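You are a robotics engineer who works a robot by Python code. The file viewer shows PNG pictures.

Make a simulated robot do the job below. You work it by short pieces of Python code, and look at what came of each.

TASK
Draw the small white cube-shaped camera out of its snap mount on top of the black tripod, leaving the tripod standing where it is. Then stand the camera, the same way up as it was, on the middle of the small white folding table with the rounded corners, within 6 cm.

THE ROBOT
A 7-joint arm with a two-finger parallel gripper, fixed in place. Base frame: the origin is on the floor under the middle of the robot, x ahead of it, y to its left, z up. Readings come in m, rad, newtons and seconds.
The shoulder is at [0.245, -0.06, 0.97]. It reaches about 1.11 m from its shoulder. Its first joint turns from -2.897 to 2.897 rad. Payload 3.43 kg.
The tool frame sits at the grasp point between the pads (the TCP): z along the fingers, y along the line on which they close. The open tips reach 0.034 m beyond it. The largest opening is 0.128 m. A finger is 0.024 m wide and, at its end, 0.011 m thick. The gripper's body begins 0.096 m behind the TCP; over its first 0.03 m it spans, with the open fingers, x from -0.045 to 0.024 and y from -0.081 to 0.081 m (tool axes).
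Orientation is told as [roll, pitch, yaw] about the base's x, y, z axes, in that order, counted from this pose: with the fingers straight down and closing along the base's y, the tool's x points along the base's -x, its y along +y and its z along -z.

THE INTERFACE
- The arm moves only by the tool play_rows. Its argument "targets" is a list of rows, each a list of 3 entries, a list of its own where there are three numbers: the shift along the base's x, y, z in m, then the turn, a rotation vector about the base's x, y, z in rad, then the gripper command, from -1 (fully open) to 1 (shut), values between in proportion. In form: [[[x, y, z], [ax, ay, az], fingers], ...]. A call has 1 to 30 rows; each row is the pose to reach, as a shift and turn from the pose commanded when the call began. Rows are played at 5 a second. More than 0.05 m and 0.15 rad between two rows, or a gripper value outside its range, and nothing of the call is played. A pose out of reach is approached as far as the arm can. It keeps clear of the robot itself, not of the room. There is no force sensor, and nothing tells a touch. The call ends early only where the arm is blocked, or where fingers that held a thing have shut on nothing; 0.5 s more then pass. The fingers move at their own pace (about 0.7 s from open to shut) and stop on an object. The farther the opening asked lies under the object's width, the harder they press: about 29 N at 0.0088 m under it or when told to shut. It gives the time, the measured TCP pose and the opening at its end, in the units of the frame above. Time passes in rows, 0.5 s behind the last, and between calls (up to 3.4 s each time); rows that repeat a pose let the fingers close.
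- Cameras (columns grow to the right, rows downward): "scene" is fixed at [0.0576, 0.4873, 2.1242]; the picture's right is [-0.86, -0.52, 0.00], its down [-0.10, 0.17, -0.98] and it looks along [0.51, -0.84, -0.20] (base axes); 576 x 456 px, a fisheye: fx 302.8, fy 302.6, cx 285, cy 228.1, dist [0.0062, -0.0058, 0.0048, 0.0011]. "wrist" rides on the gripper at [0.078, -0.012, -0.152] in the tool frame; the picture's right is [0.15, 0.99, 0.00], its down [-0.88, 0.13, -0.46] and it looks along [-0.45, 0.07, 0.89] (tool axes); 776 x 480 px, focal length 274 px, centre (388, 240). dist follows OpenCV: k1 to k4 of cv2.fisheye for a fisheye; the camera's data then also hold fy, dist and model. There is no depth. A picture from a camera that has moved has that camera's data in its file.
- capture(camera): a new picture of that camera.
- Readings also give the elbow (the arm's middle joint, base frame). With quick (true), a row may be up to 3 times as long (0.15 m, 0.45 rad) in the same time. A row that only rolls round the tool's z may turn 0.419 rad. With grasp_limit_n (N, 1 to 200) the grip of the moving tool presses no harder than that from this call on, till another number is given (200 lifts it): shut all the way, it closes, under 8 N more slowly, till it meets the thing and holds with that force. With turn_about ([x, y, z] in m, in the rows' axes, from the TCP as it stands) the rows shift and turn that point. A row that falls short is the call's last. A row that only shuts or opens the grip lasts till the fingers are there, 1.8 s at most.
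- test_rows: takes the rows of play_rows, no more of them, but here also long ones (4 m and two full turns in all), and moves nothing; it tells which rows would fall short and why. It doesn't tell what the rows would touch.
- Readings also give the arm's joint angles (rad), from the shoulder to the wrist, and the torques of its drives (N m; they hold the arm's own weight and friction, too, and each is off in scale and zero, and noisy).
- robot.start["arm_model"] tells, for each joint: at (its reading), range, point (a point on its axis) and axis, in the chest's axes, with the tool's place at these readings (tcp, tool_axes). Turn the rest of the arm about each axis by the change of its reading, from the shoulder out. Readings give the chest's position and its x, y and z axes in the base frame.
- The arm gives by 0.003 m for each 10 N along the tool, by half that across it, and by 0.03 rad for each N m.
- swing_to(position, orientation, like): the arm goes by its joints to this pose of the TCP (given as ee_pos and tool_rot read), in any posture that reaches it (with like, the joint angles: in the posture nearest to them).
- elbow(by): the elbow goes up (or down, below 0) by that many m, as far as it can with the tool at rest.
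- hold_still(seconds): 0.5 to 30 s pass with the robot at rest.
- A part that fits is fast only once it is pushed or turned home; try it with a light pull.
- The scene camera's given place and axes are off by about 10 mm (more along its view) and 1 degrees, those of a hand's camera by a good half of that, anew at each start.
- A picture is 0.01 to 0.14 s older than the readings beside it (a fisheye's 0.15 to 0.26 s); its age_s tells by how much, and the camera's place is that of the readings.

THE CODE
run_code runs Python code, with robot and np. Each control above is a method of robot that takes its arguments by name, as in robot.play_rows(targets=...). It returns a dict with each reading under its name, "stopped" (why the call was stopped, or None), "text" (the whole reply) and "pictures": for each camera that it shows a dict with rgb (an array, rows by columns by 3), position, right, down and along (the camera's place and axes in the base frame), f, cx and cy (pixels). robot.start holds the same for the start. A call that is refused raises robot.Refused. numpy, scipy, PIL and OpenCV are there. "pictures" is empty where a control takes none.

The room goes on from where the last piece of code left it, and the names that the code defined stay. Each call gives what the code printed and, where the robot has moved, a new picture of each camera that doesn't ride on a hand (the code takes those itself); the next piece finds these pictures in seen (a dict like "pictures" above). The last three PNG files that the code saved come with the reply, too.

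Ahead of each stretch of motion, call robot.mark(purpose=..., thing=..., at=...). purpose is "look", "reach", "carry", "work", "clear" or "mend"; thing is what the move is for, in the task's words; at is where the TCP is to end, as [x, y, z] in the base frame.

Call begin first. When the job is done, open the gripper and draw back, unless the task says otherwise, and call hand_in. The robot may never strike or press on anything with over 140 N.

Request:
begin()

```text
The code runs in /workdir/runs/start0.
time_s: 0.0
ee_pos: [0.7037, -0.1545, 1.2458]
tool_rot: [-0.002, 0.002, 0.0]
grip_width: 0.1278
joint angles: [0.169, 0.019, -0.04, 1.449, 0.026, 1.66, -0.234]
joint torques: [-0.29, -10.0, 0.2, -14.39, -0.07, 0.13, -0.07]
elbow: [0.2949, -0.0675, 1.4216]
chest position: [0.2583, 0.0002, 0.9682]
chest axes: [[0.9999, 0.0, -0.0137], [0.0, 1.0, 0.0], [0.0137, 0.0, 0.9999]]
at 0 s; pictures: scene
```

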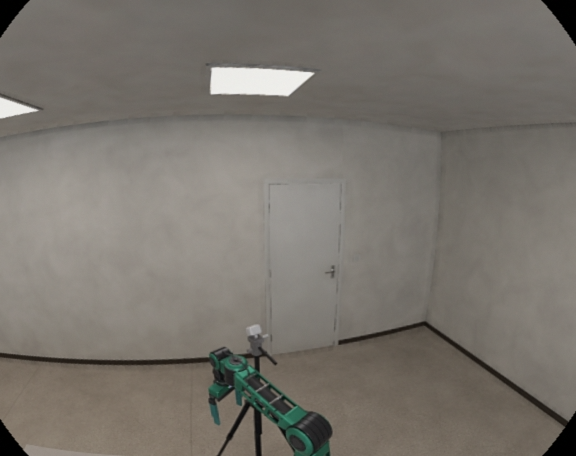

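```python
from PIL import Image
import cv2
print({k:v for k,v in robot.start.items() if k not in('pictures',)})
s=robot.capture(camera='scene'); w=robot.capture(camera='wrist')
S0=s['pictures']['scene'];W0=w['pictures']['wrist']
print({k:v for k,v in S0.items() if k!='rgb'});print({k:v for k,v in W0.items() if k!='rgb'})
Image.fromarray(S0['rgb']).resize((1728,1368),Image.LANCZOS).save('s0.png')
Image.fromarray(S0['rgb'][300:456,190:350]).resize((1280,1248),Image.LANCZOS).save('s0c.png')
Image.fromarray(W0['rgb']).resize((1552,960),Image.LANCZOS).save('w0.png')
```

```text
{'stopped': None, 'text': 'time_s: 0.0\nee_pos: [0.7037, -0.1545, 1.2458]\ntool_rot: [-0.002, 0.002, 0.0]\ngrip_width: 0.1278\njoint angles: [0.169, 0.019, -0.04, 1.449, 0.026, 1.66, -0.234]\njoint torques: [-0.29, -10.0, 0.2, -14.39, -0.07, 0.13, -0.07]\nelbow: [0.2949, -0.0675, 1.4216]\nchest position: [0.2583, 0.0002, 0.9682]\nchest axes: [[0.9999, 0.0, -0.0137], [0.0, 1.0, 0.0], [0.0137, 0.0, 0.9999]]', 'time_s': 0.0, 'ee_pos': [0.7037, -0.1545, 1.2458], 'tool_rot': [-0.002, 0.002, 0.0], 'grip_width': 0.1278, 'joint angles': [0.169, 0.019, -0.04, 1.449, 0.026, 1.66, -0.234], 'joint torques': [-0.29, -10.0, 0.2, -14.39, -0.07, 0.13, -0.07], 'elbow': [0.2949, -0.0675, 1.4216], 'chest position': [0.2583, 0.0002, 0.9682], 'chest axes': [[0.9999, 0.0, -0.0137], [0.0, 1.0, 0.0], [0.0137, 0.0, 0.9999]], 'arm_model': {'at': [0.16912, 0.02007, -0.03927, 1.44897, 0.02583, 1.66016, -0.23422], 'range': [[-2.86234, 2.86234], [-1.46608, 2.05949], [-2.56563, 2.56563], [0.03491, 2.56563], [-1.46608, 1.46608], [-2.00713, 2.00713], [-3.00197, 3.00197]], 'point': [[-0.0113, -0.06, -0.1465], [-0.0133, -0.06, 0.0035], [-0.0125, -0.0604, 0.1402], [0.0299, -0.0701, 0.459], [0.3342, -0.1346, 0.5367], [0.4176, -0.1545, 0.5466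], [0.4194, -0.1546, 0.4766]], 'axis': [[0.0137, 0.0, -0.9999], [0.1684, 0.9857, 0.0023], [0.006, -0.0034, 1.0], [0.207, 0.9783, 0.002], [0.113, -0.0218, -0.9934], [0.232, 0.9727, 0.005], [0.0263, -0.0011, -0.9997]], 'slides': [False, False, False, False, False, False, False], 'tcp': [0.4242, -0.1548, 0.2957], 'tool_axes': [[-0.9997, -0.0001, -0.0263], [-0.0001, 1.0, -0.0011], [0.0263, -0.0011, -0.9997]]}}
{'position': array([0.0576, 0.4873, 2.1242]), 'right': array([-0.8566, -0.516 ,  0.    ]), 'down': array([-0.1018,  0.169 , -0.9803]), 'along': array([ 0.5058, -0.8398, -0.1973]), 'f': 302.8, 'cx': 285.0, 'cy': 228.1, 'fy': 302.6, 'dist': array([ 0.0062, -0.0058,  0.0048,  0.0011]), 'model': 'fisheye', 'age_s': 0.18}
{'position': array([ 0.6268, -0.1672,  1.3996]), 'right': array([-1.444e-01,  9.895e-01, -8.000e-04]), 'down': array([0.8815, 0.129 , 0.4542]), 'along': array([ 0.4496,  0.0649, -0.8909]), 'f': 274.1, 'cx': 388.0, 'cy': 240.0, 'age_s': 0.039}
at 0 s; pictures: s0.png, s0c.png, w0.png
```

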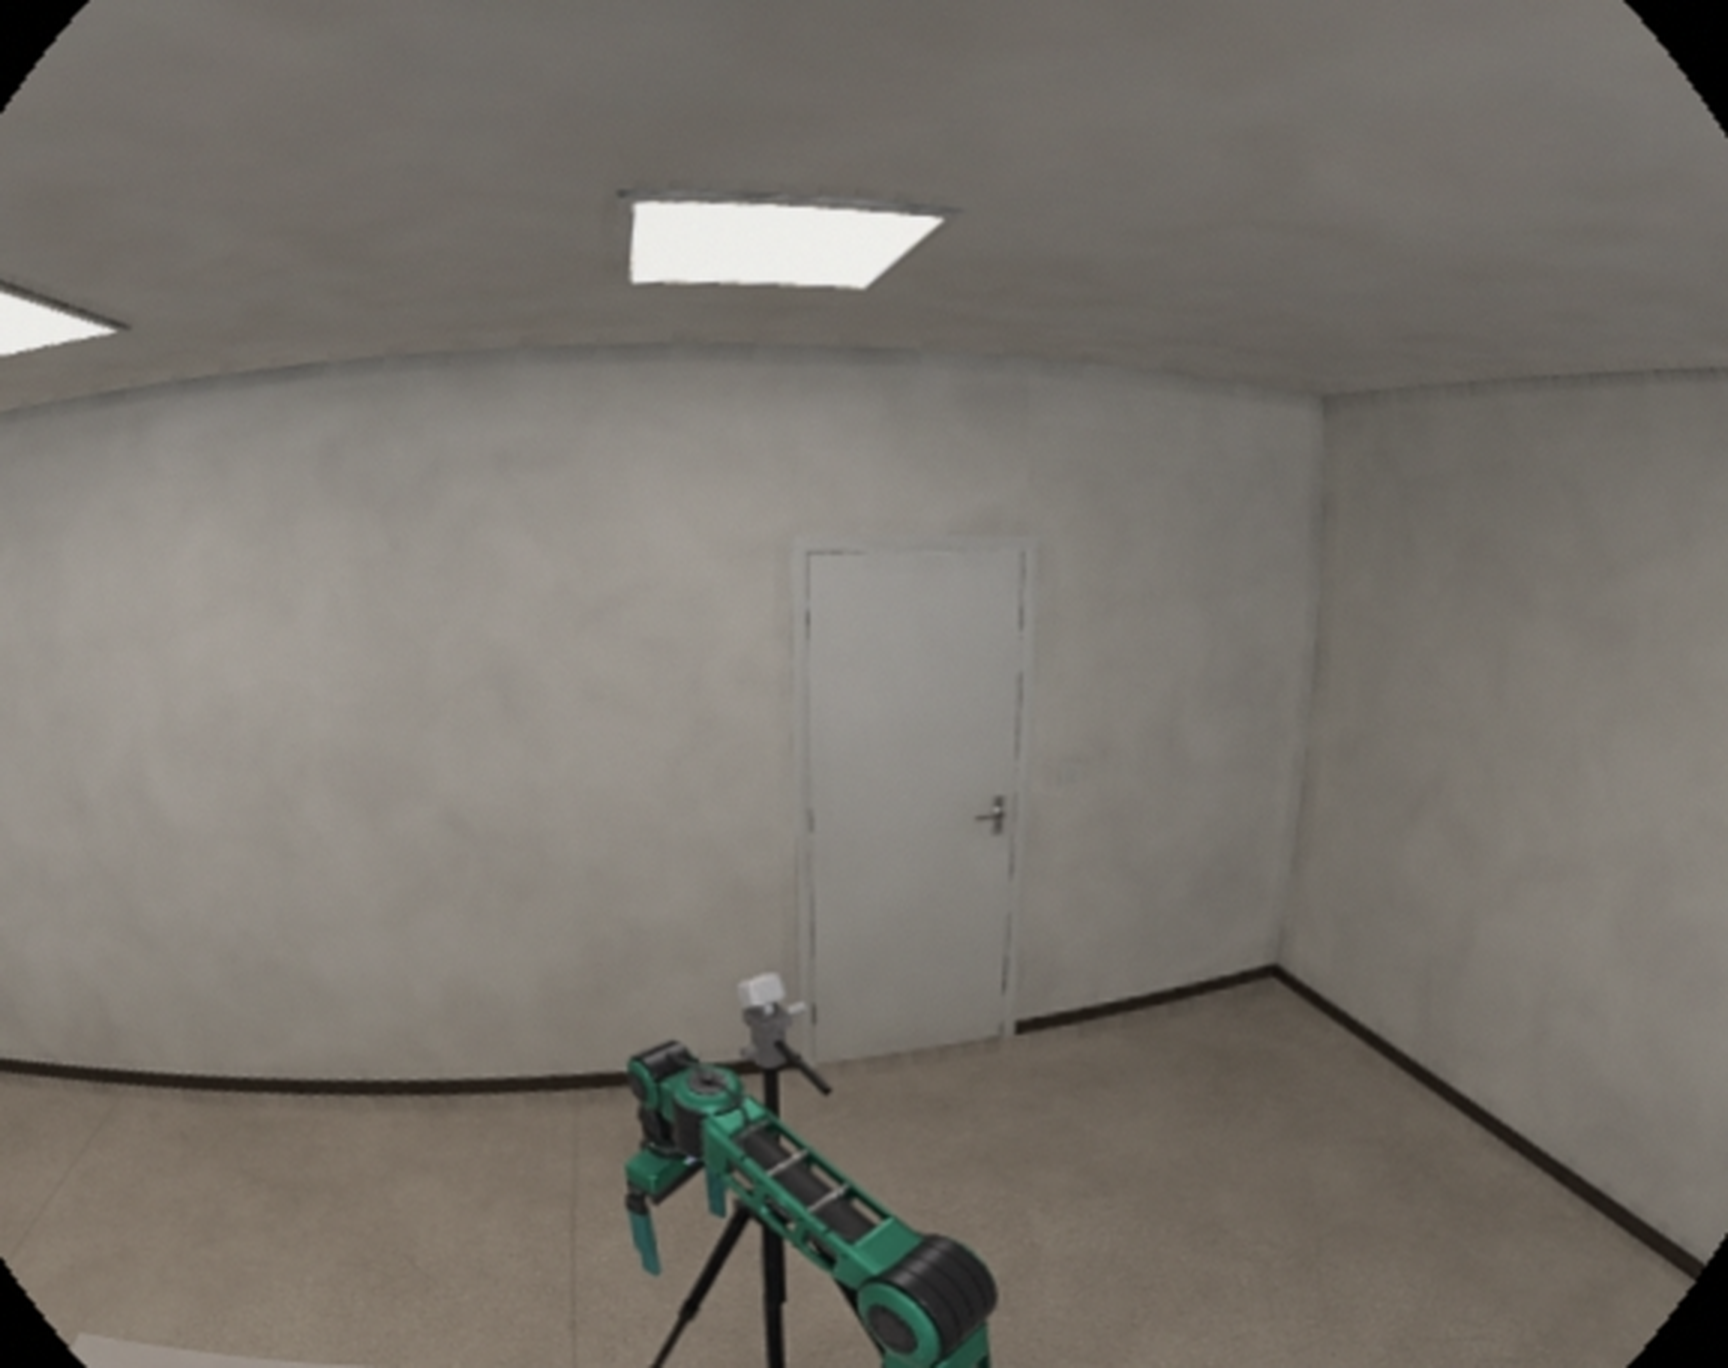

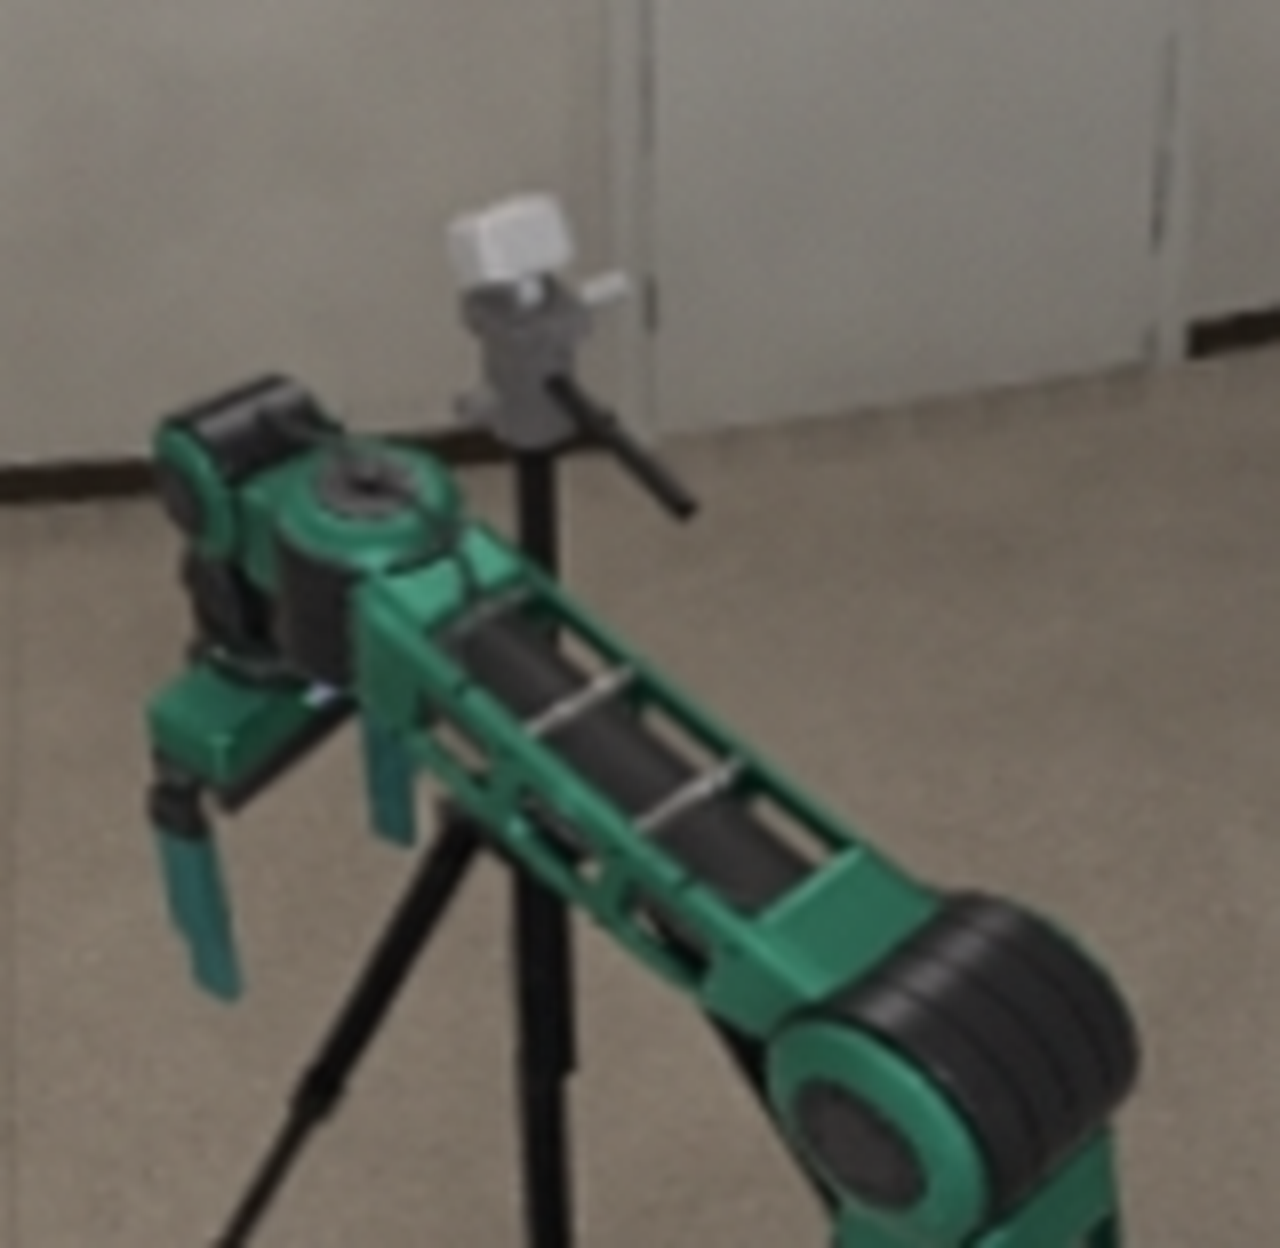

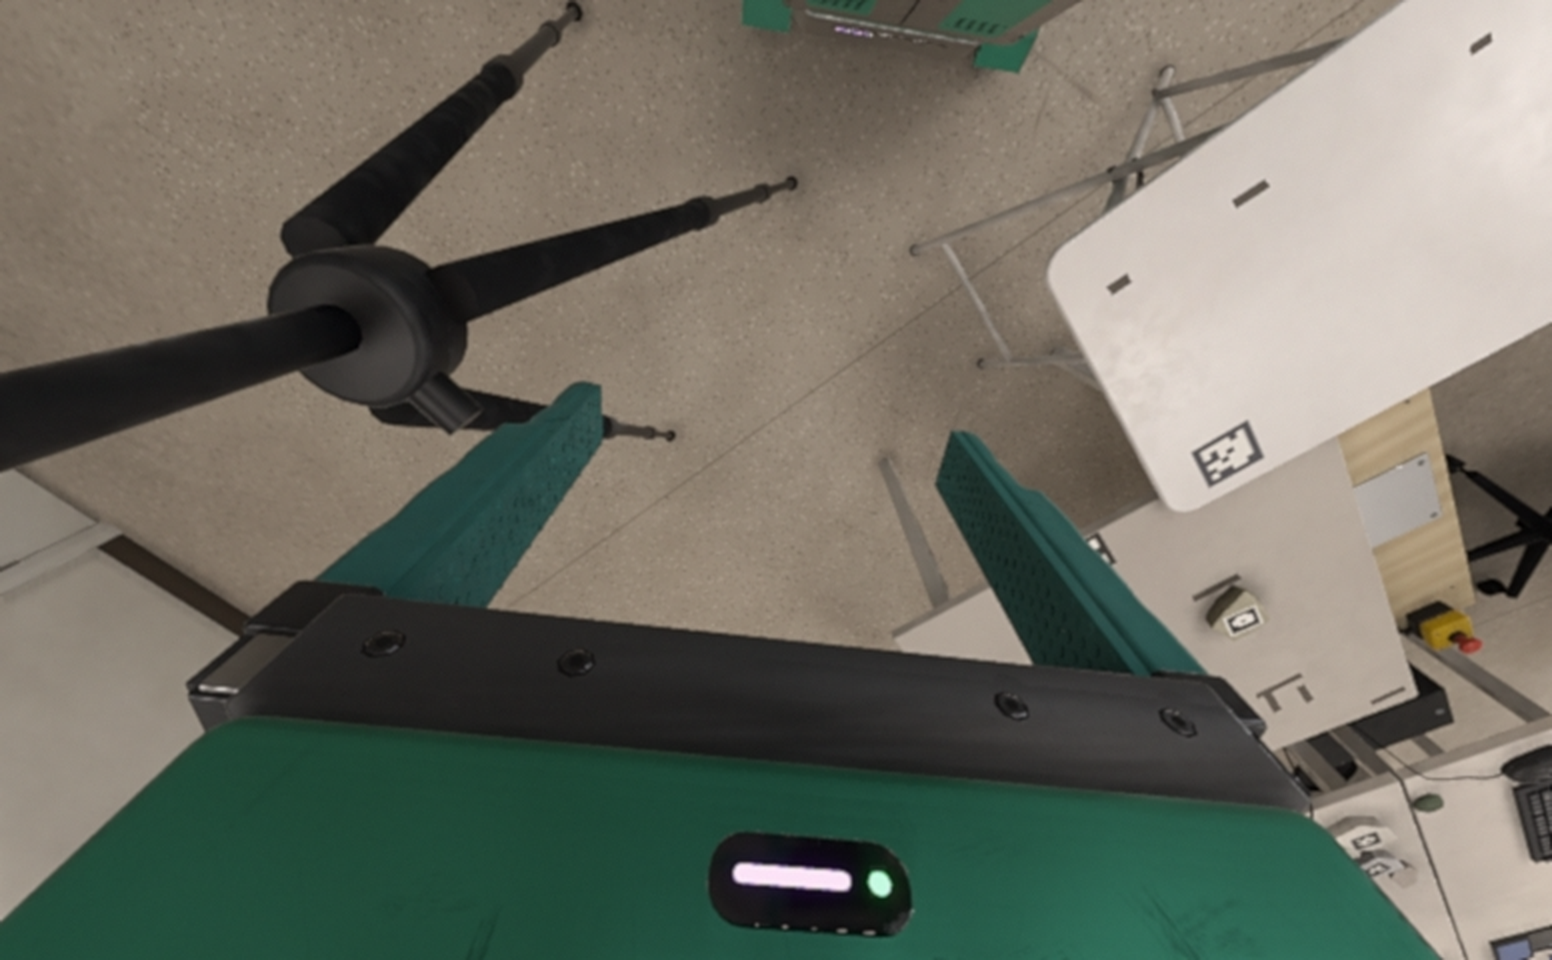

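```python
from scipy.spatial.transform import Rotation as Rot
def ray(P,u,v):
    if P.get('model')=='fisheye':
        K=np.array([[P['f'],0,P['cx']],[0,P['fy'],P['cy']],[0,0,1]])
        x,y=cv2.fisheye.undistortPoints(np.array([[[u,v]]],float),K,np.array(P['dist'],float))[0,0]
    else:
        x=(u-P['cx'])/P['f'];y=(v-P['cy'])/P['f']
    d=np.array(P['right'])*x+np.array(P['down'])*y+np.array(P['along'])
    return np.array(P['position']),d/np.linalg.norm(d)
def atz(P,u,v,z):
    o,d=ray(P,u,v);return o+d*(z-o[2])/d[2]
def proj(P,X):
    X=np.atleast_2d(X)-np.array(P['position'])
    c=np.stack([X@P['right'],X@P['down'],X@P['along']],1)
    if P.get('model')=='fisheye':
        K=np.array([[P['f'],0,P['cx']],[0,P['fy'],P['cy']],[0,0,1]])
        return cv2.fisheye.projectPoints(c[None].astype(float),np.zeros(3),np.zeros(3),K,np.array(P['dist'],float))[0][0]
    return np.stack([c[:,0]/c[:,2]*P['f']+P['cx'],c[:,1]/c[:,2]*P['f']+P['cy']],1)
def tri(*rs):
    A=np.zeros((3,3));b=np.zeros(3)
    for o,d in rs:
        M=np.eye(3)-np.outer(d,d);A+=M;b+=M@o
    X=np.linalg.solve(A,b)
    return X,[float(np.linalg.norm(np.cross(X-o,d))) for o,d in rs]
np.set_printoptions(precision=4,suppress=True)
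F=[atz(W0,u/2,v/2,0.01) for u,v in [(575,12),(793,183),(670,436)]]
print(F,np.mean(F,0))
c=np.mean(F,0)
for nm,P,uv in [('hub',W0,(335/2,328/2)),('col',W0,(0,420/2)),('cam',S0,(190+511/8,300+238/8)),('head',S0,(190+535/8,300+445/8)),('lever',S0,(190+690/8,300+510/8))]:
    o,d=ray(P,*uv)
    t=((c-o)[:2]@d[:2])/(d[:2]@d[:2]);print(nm,o+t*d,t)
for z in (0.6,0.65,0.7,0.75,0.8):
    print(z,[atz(W0,u/2,v/2,z) for u,v in [(1040,260),(1172,520),(1400,0),(1552,322)]])
print([atz(W0,u/2,v/2,0.01) for u,v in [(914,250),(982,364),(1168,72)]])
```

```text
[array([ 0.3551, -0.6107,  0.01  ]), array([ 0.5871, -0.1358,  0.01  ]), array([ 1.2364, -0.3722,  0.01  ])] [ 0.7262 -0.3729  0.01  ]
hub [ 0.715  -0.3776  1.1208] 0.36027075165348743
col [ 0.7139 -0.378   1.2529] 0.2711923809846597
cam [ 0.7249 -0.374   1.4823] 1.2645341269517025
head [ 0.7192 -0.3782  1.3499] 1.336576494168602
lever [ 0.6499 -0.4226  1.3053] 1.359877167924453
0.6 [array([0.6464, 0.1975, 0.6   ]), array([1.0084, 0.5679, 0.6   ]), array([0.3251, 0.5014, 0.6   ]), array([0.6199, 0.9493, 0.6   ])]
0.65 [array([0.6452, 0.1747, 0.65  ]), array([0.9845, 0.5219, 0.65  ]), array([0.3439, 0.4596, 0.65  ]), array([0.6203, 0.8795, 0.65  ])]
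0.7 [array([0.6439, 0.1519, 0.7   ]), array([0.9607, 0.476 , 0.7   ]), array([0.3628, 0.4178, 0.7   ]), array([0.6207, 0.8097, 0.7   ])]
0.75 [array([0.6427, 0.1291, 0.75  ]), array([0.9368, 0.43  , 0.75  ]), array([0.3817, 0.376 , 0.75  ]), array([0.6212, 0.7399, 0.75  ])]
0.8 [array([0.6415, 0.1063, 0.8   ]), array([0.9129, 0.384 , 0.8   ]), array([0.4005, 0.3342, 0.8   ]), array([0.6216, 0.6701, 0.8   ])]
[array([0.6826, 0.1666, 0.01  ]), array([0.9207, 0.4091, 0.01  ]), array([0.2768, 0.5973, 0.01  ])]
at 0 s; pictures: none, as the robot has not moved
```

```python
def avg(cam,n=8):
    ps=[robot.capture(camera=cam)['pictures'][cam] for i in range(n)]
    P=dict(ps[-1]);P['rgb']=np.mean([p['rgb'].astype(float) for p in ps],0)
    return P
def crop(P,u0,v0,u1,v1,k,name,gain=1,gamma=1):
    a=np.asarray(P['rgb'],float)[v0:v1,u0:u1]
    a=cv2.resize(a,None,fx=k,fy=k,interpolation=cv2.INTER_CUBIC)
    a=255*np.clip(a*gain/255,0,1)**gamma
    Image.fromarray(a.astype(np.uint8)).save(name)
SA=avg('scene',12);WA=avg('wrist',6)
crop(SA,230,315,290,375,18,'a.png',1.3)
crop(WA,440,0,776,300,4,'b.png')
print(robot.capture(camera='wrist')['text'])
```

```text
taken
at 0 s; pictures: a.png, b.png
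```

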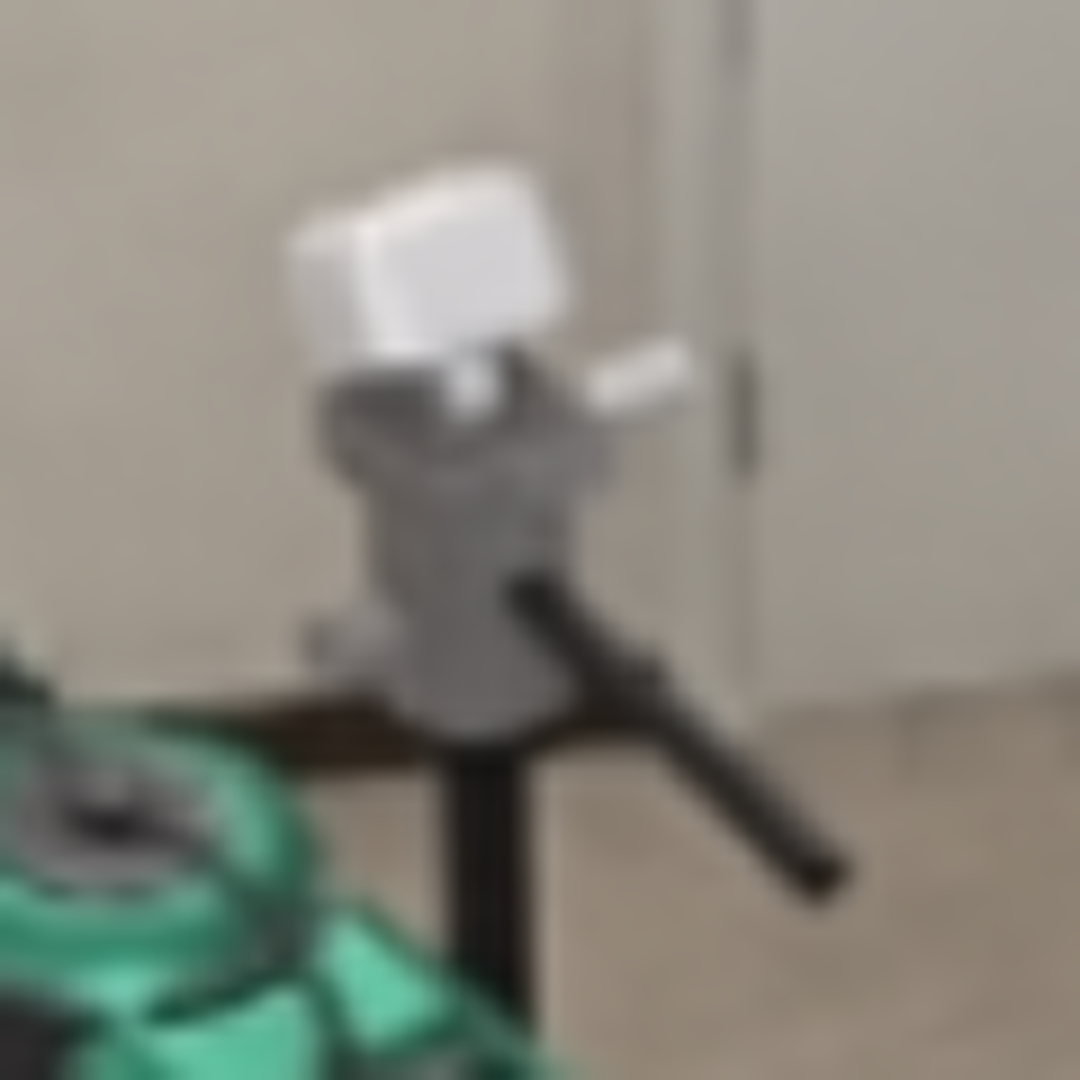

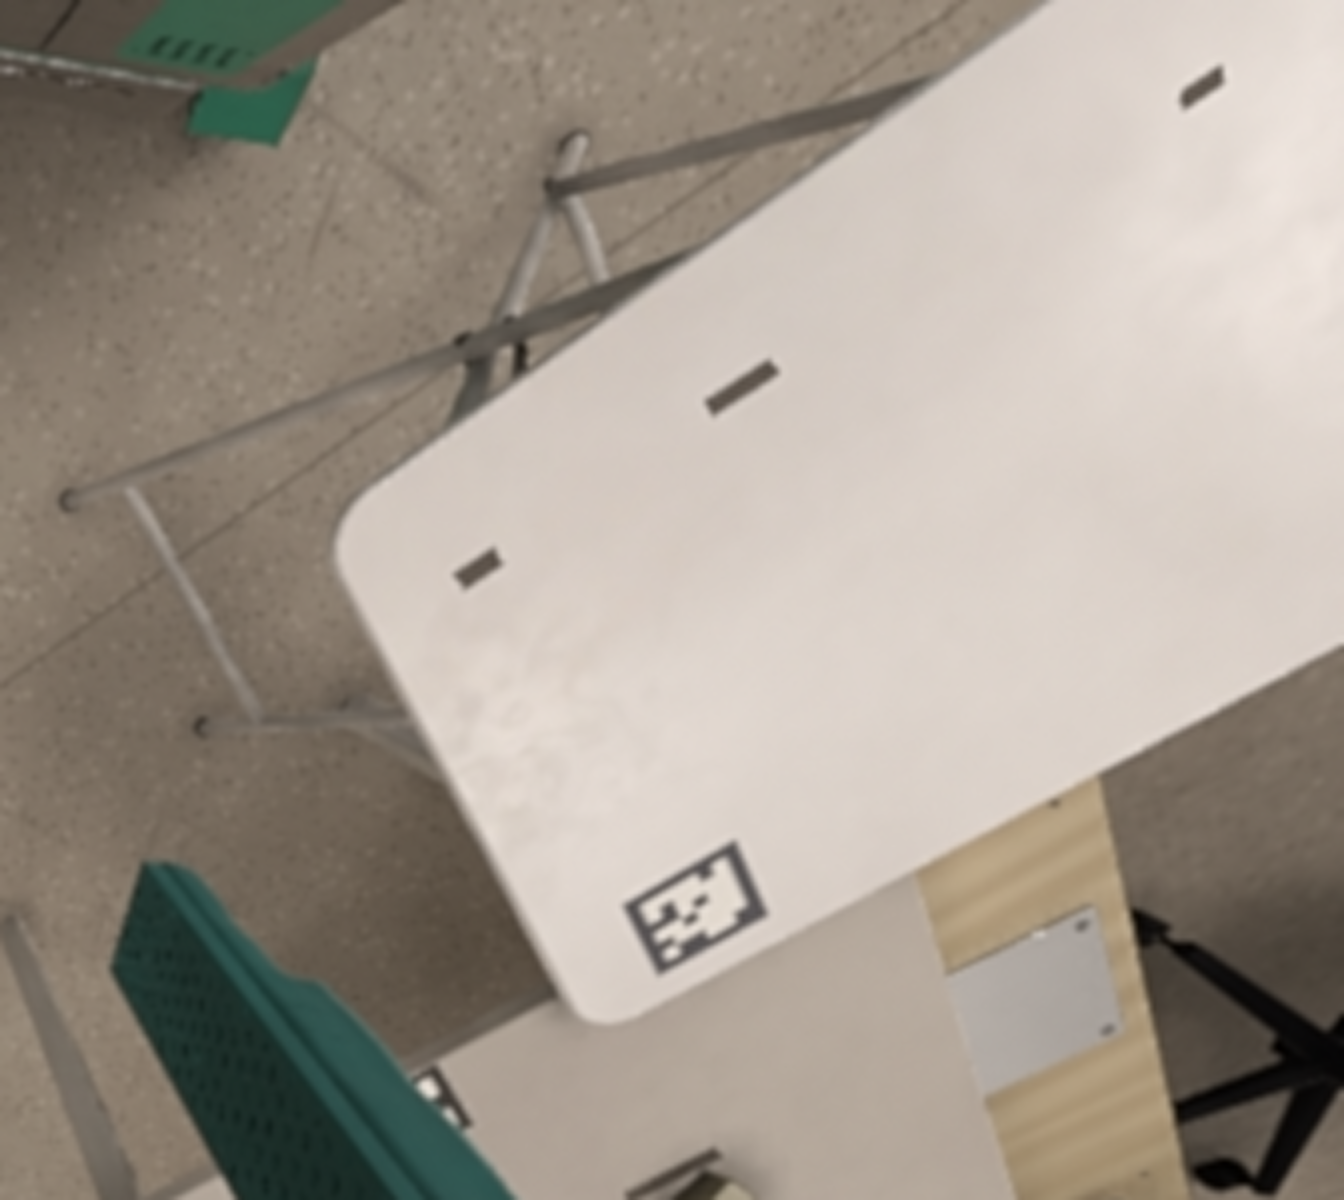

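```python
AM=robot.start['arm_model']
CP=np.array(robot.start['chest position']);CA=np.array(robot.start['chest axes']).T
q0=np.array(AM['at']);PT=np.array(AM['point']);AX=np.array(AM['axis']);RG=np.array(AM['range'])
def fk(q):
    R=np.eye(3);t=np.zeros(3);pts=[]
    for i in range(7):
        pts.append(CP+CA@(R@PT[i]+t))
        Ri=Rot.from_rotvec(AX[i]/np.linalg.norm(AX[i])*(q[i]-q0[i])).as_matrix()
        t=t+R@(PT[i]-Ri@PT[i]);R=R@Ri
    return CP+CA@(R@np.array(AM['tcp'])+t),CA@R@np.array(AM['tool_axes']).T,np.array(pts)
print(fk(q0))
RD=np.diag([-1.,1,-1])
def R_of(rpy): return Rot.from_euler('xyz',rpy).as_matrix()@RD
def rpy_of(R): return Rot.from_matrix(R@RD.T).as_euler('xyz')
def Rtool(az,pitch,roll):
    # pitch: degrees below horizontal; roll 0 = hand camera under, +-180 = over
    return (Rot.from_euler('z',az,degrees=True)*Rot.from_euler('y',pitch-90,degrees=True)).as_matrix()@RD@Rot.from_euler('z',roll,degrees=True).as_matrix()
p_cur=np.array(robot.start['ee_pos']);R_cur=R_of(robot.start['tool_rot'])
HC=R_cur.T@(W0['position']-p_cur);HR=R_cur.T@np.stack([W0['right'],W0['down'],W0['along']],1)
print(HC,HR)
def wcam(p,R):
    A=R@HR;return dict(position=p+R@HC,right=A[:,0],down=A[:,1],along=A[:,2],f=W0['f'],cx=388.,cy=240.)
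def rows(poses,g,p0=None,R0=None):
    p0=p_cur if p0 is None else p0;R0=R_cur if R0 is None else R0
    gs=g if hasattr(g,'__len__') else [g]*len(poses)
    return [[list(map(float,p-p0)),list(map(float,Rot.from_matrix(R@R0.T).as_rotvec())),float(gg)] for (p,R),gg in zip(poses,gs)]
C0=np.array([0.725,-0.374,1.482])
for sg in (1,-1):
    Rg=Rtool(-28,48,180*sg)
    ps=[(np.array([0.67,-0.19,1.5]),Rtool(-30,45,50*sg)),(np.array([0.66,-0.26,1.57]),Rtool(-30,45,120*sg)),(C0-0.12*Rg[:,2],Rg),(C0-0.01*Rg[:,2],Rg),(C0-0.01*Rg[:,2]+0.03*np.array([0.48,-0.25,0.84]),Rg)]
    print(robot.test_rows(targets=rows(ps,-1))['text'])
    for p,R in ps: print(wcam(p,R)['position'],proj(wcam(p,R),C0))
```

```text
(array([ 0.6865, -0.1546,  1.2581]), array([[-1.    , -0.0001,  0.0126],
       [-0.0001,  1.    , -0.0011],
       [-0.0126, -0.0011, -1.    ]]), array([[ 0.245 , -0.0598,  0.8219],
       [ 0.245 , -0.0598,  0.9719],
       [ 0.2477, -0.0602,  1.1086],
       [ 0.2945, -0.0699,  1.4267],
       [ 0.5998, -0.1344,  1.5003],
       [ 0.6833, -0.1543,  1.509 ],
       [ 0.6842, -0.1544,  1.439 ]]))
[ 0.0772 -0.013  -0.1536] [[ 0.1444 -0.8806 -0.4514]
 [ 0.9895  0.1281  0.0667]
 [-0.0009 -0.4562  0.8899]]
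would fall short: row 3 (row 3: joint 6 at its end (1 is at the shoulder); short by 0.063 m and 4.381 rad; another posture of the arm reaches the last pose)
[ 0.5648 -0.0706  1.5665] [[356.039  307.4819]]
[ 0.6194 -0.1518  1.698 ] [[423.9854 226.0405]]
[ 0.6201 -0.3035  1.737 ] [[389.4515 185.8318]]
[ 0.6851 -0.3381  1.6553] [[390.3831 232.4528]]
[ 0.6995 -0.3456  1.6805] [[384.637  263.0173]]
every row is in reach
[ 0.5179 -0.1801  1.5806] [[227.6231 113.9032]]
[ 0.5663 -0.2756  1.7139] [[416.8694 116.8168]]
[ 0.6201 -0.3035  1.737 ] [[389.4515 185.8318]]
[ 0.6851 -0.3381  1.6553] [[390.3831 232.4528]]
[ 0.6995 -0.3456  1.6805] [[384.637  263.0173]]
at 0 s; pictures: scene
```

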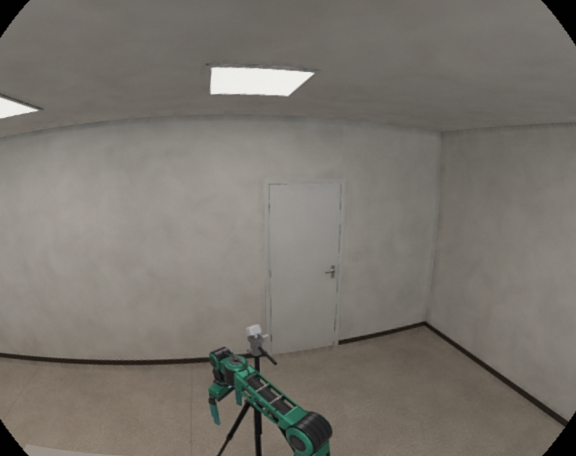

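```python
from PIL import ImageDraw
def overlay(P,pts,box,k,name,lines=(),gain=1,gamma=1):
    u0,v0,u1,v1=box;crop(P,u0,v0,u1,v1,k,name,gain,gamma)
    im=Image.open(name);d=ImageDraw.Draw(im)
    f=lambda X:[tuple(x) for x in ((proj(P,np.array(X))-[u0,v0]+0.5)*k-0.5)]
    if len(pts):
        for x,y in f(pts): d.ellipse([x-3,y-3,x+3,y+3],outline='red')
    for L in lines: d.line(f(L),fill='red')
    im.save(name)
tp=[p_cur+R_cur@np.array([x,y,z]) for x in(-.012,.012) for y in (-.064,.064) for z in (0.034,0,-0.05)]
overlay(WA,tp,(100,150,660,400),3,'a.png',gain=1.3)
overlay(SA,tp+list(fk(q0)[2][3:]),(190,330,340,456),8,'b.png',gain=1.3)
```

```text
at 0 s; pictures: a.png, b.png
```

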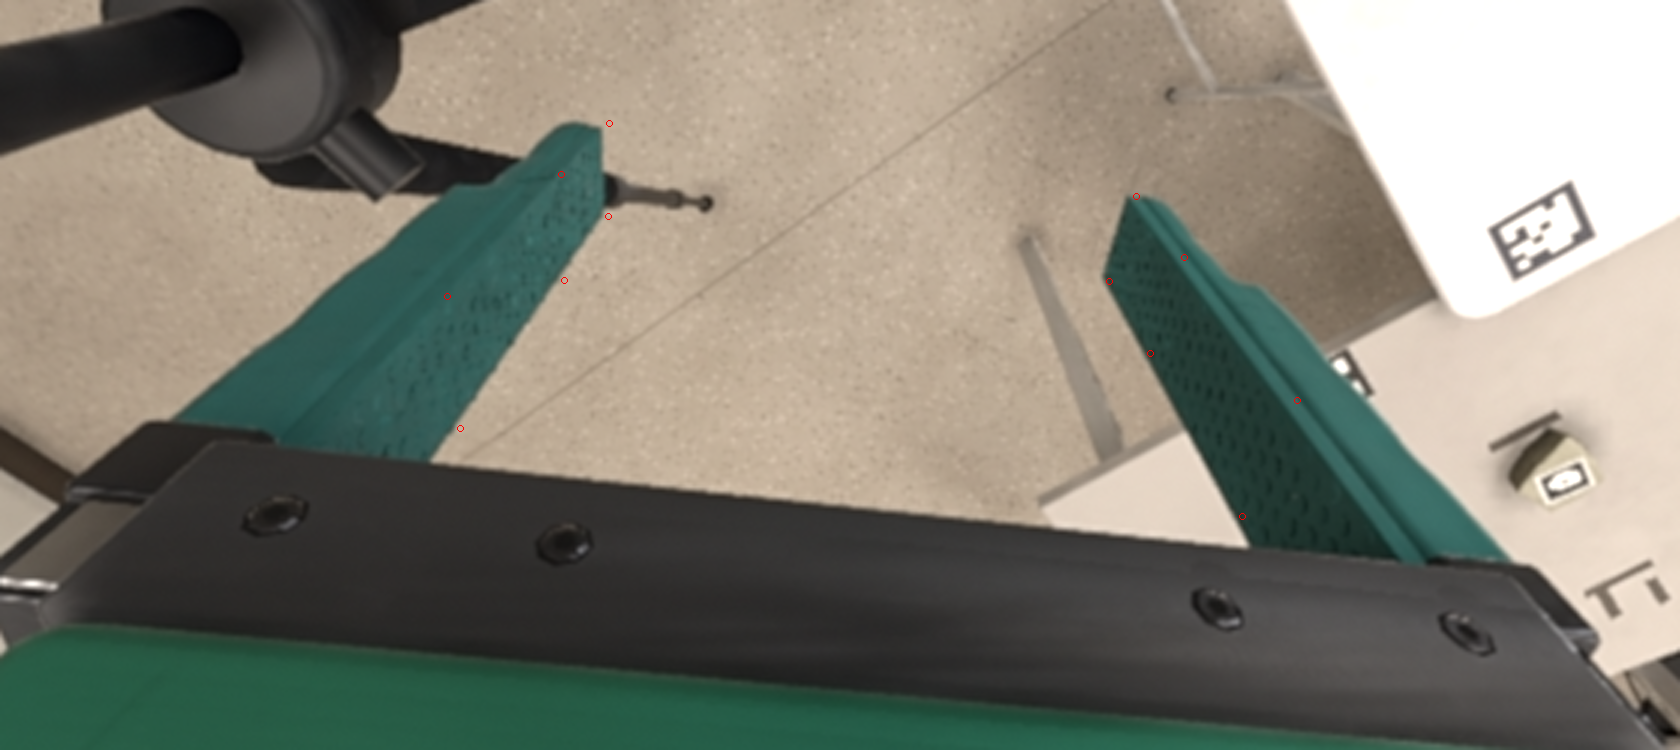

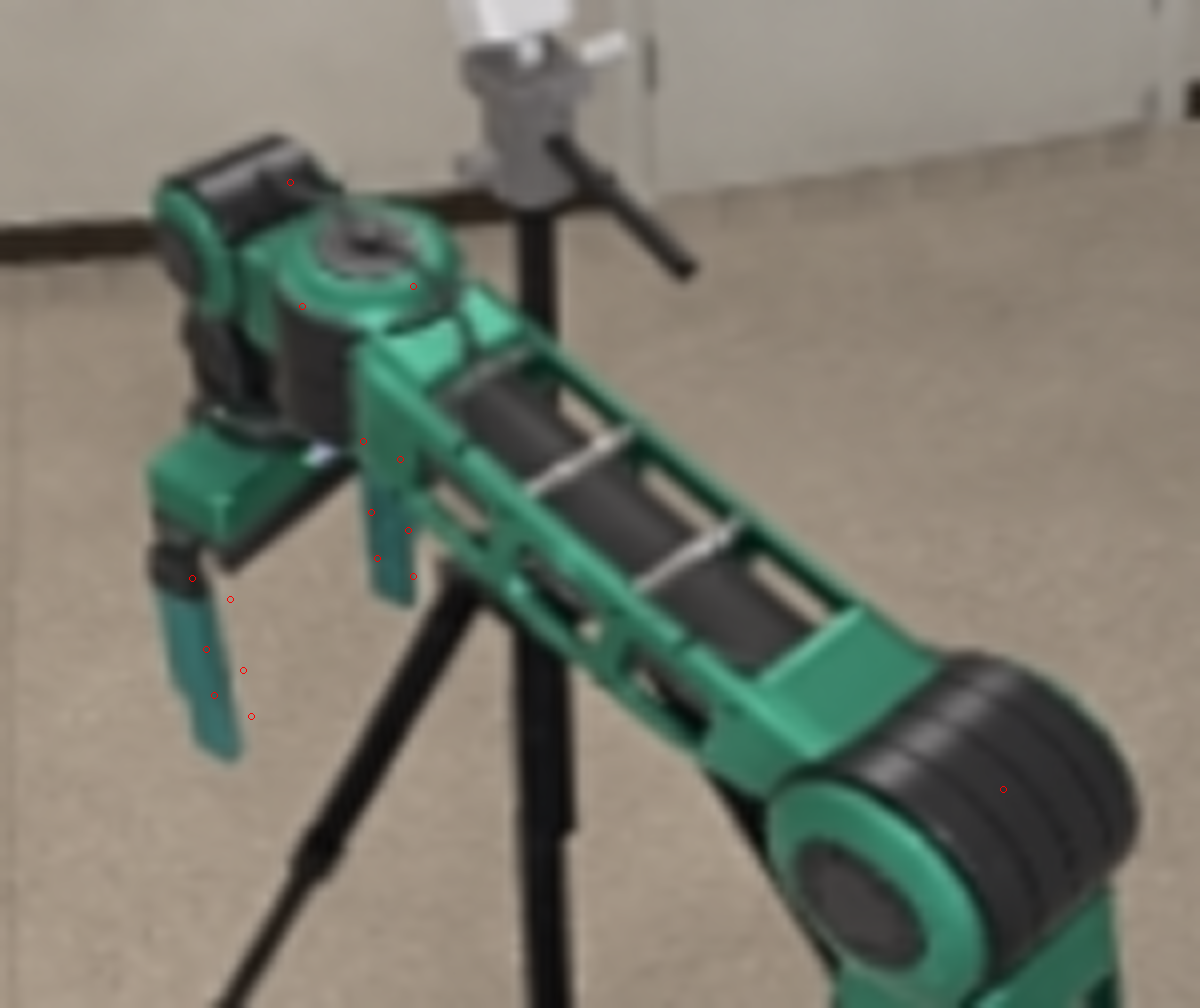

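```python
def ease(n):
    t=np.arange(1,n+1)/n
    return 0.5*t+0.5*(t*t*(3-2*t))
def seg(pa,Ra,pb,Rb,n=None,dp=0.04,dr=0.12):
    rv=Rot.from_matrix(Rb@Ra.T).as_rotvec()
    if n is None: n=int(np.ceil(1.25*max(np.linalg.norm(pb-pa)/dp,np.linalg.norm(rv)/dr,1)))
    return [(pa+s*(pb-pa),Rot.from_rotvec(s*rv).as_matrix()@Ra) for s in ease(n)]
LOG=[]
def play(poses,g,**k):
    global p_cur,R_cur
    r=robot.play_rows(targets=rows(poses,g),**k)
    print(r['text']);LOG.append(r)
    p_cur,R_cur=poses[-1]
    print('err',np.array(r['ee_pos'])-p_cur,Rot.from_matrix(R_of(r['tool_rot'])@R_cur.T).as_rotvec())
    return r
p1=np.array([0.74,-0.19,1.485]);R1=Rtool(-32,45,-45)
print(wcam(p1,R1)['position'],proj(wcam(p1,R1),[C0+[0,0,0.02],C0-[0,0,0.1]]))
ps=seg(p_cur,R_cur,p1,R1)
t=robot.test_rows(targets=rows(ps,-1))['text'];print(len(ps),t)
if t.startswith('every'):
    robot.mark(purpose='reach',thing='small white cube-shaped camera',at=list(p1))
    r=play(ps,-1)
    W1=avg('wrist',6)
    crop(W1,0,0,776,480,2,'a.png')
```

```text
[ 0.5869 -0.1695  1.5615] [[145.9541  81.4754]
 [283.9127  16.8252]]
9 every row is in reach
time_s: 3.0
ee_pos: [0.7368, -0.1906, 1.4866]
tool_rot: [-0.617, -0.521, 0.403]
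grip_width: 0.1278
joint angles: [-0.124, 0.127, -0.712, 0.684, -1.456, 1.487, 0.712]
joint torques: [-0.7, -8.65, -0.24, -9.26, 1.28, -0.07, -0.05]
elbow: [0.3354, -0.0767, 1.4181]
joints allow a turn about the tool's z of: [2.443, -3.665]
chest position: [0.2579, 0.0002, 0.9682]
chest axes: [[0.9999, 0.0, -0.0137], [0.0, 1.0, 0.0], [0.0137, 0.0, 0.9999]]
err [-0.0032 -0.0006  0.0016] [-0.0022  0.0019  0.0054]
at 3 s; pictures: scene, a.png
```

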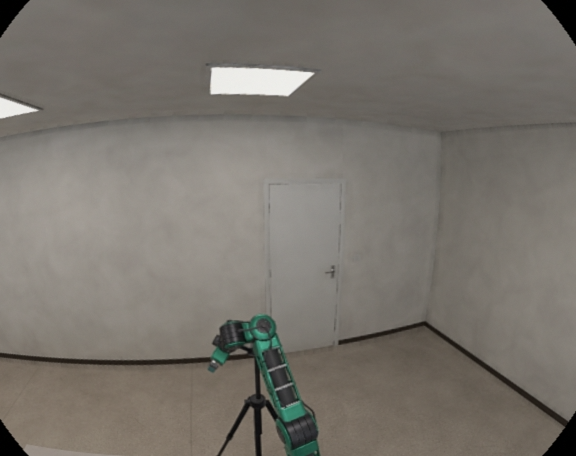

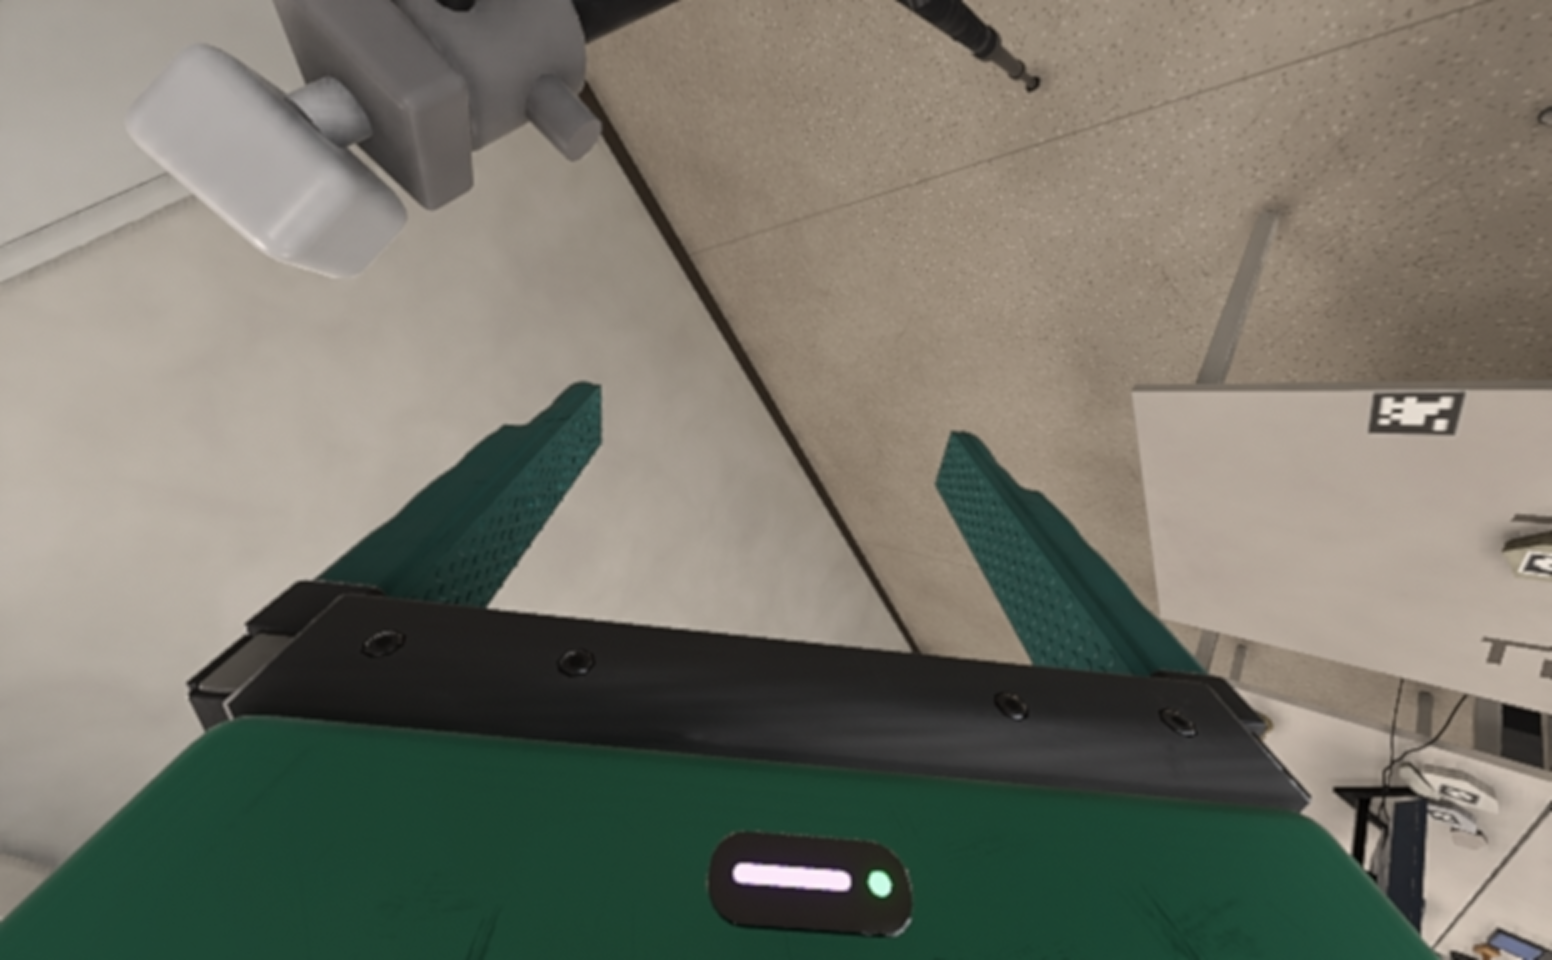

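```python
def virt(P,target,f=1500,w=1000,h=1000,up=(0,0,1)):
    a=np.array(target)-P['position'];a/=np.linalg.norm(a)
    r=np.cross(a,up);r/=np.linalg.norm(r);d=np.cross(a,r)
    V=dict(position=np.array(P['position']),right=r,down=d,along=a,f=f,cx=w/2,cy=h/2)
    uu,vv=np.meshgrid(np.arange(w),np.arange(h))
    D=((uu-w/2)/f)[...,None]*r+((vv-h/2)/f)[...,None]*d+a
    m=proj(P,D.reshape(-1,3)+P['position']).reshape(h,w,2).astype(np.float32)
    V['rgb']=cv2.remap(np.asarray(P['rgb'],np.float32),m[...,0],m[...,1],cv2.INTER_CUBIC)
    return V
def save(V,name,gain=1,gamma=1): Image.fromarray((255*np.clip(V['rgb']*gain/255,0,1)**gamma).astype(np.uint8)).save(name)
V1=virt(W1,C0,1700);save(V1,'a.png',1.3)
VS=virt(SA,C0-[0,0,0.02],8300);save(VS,'b.png',1.3)
crop(W1,40,0,340,160,5,'c.png',1.3)
print(W1['position'])
```

```text
[ 0.5862 -0.1712  1.5612]
at 3 s; pictures: a.png, b.png, c.png
```

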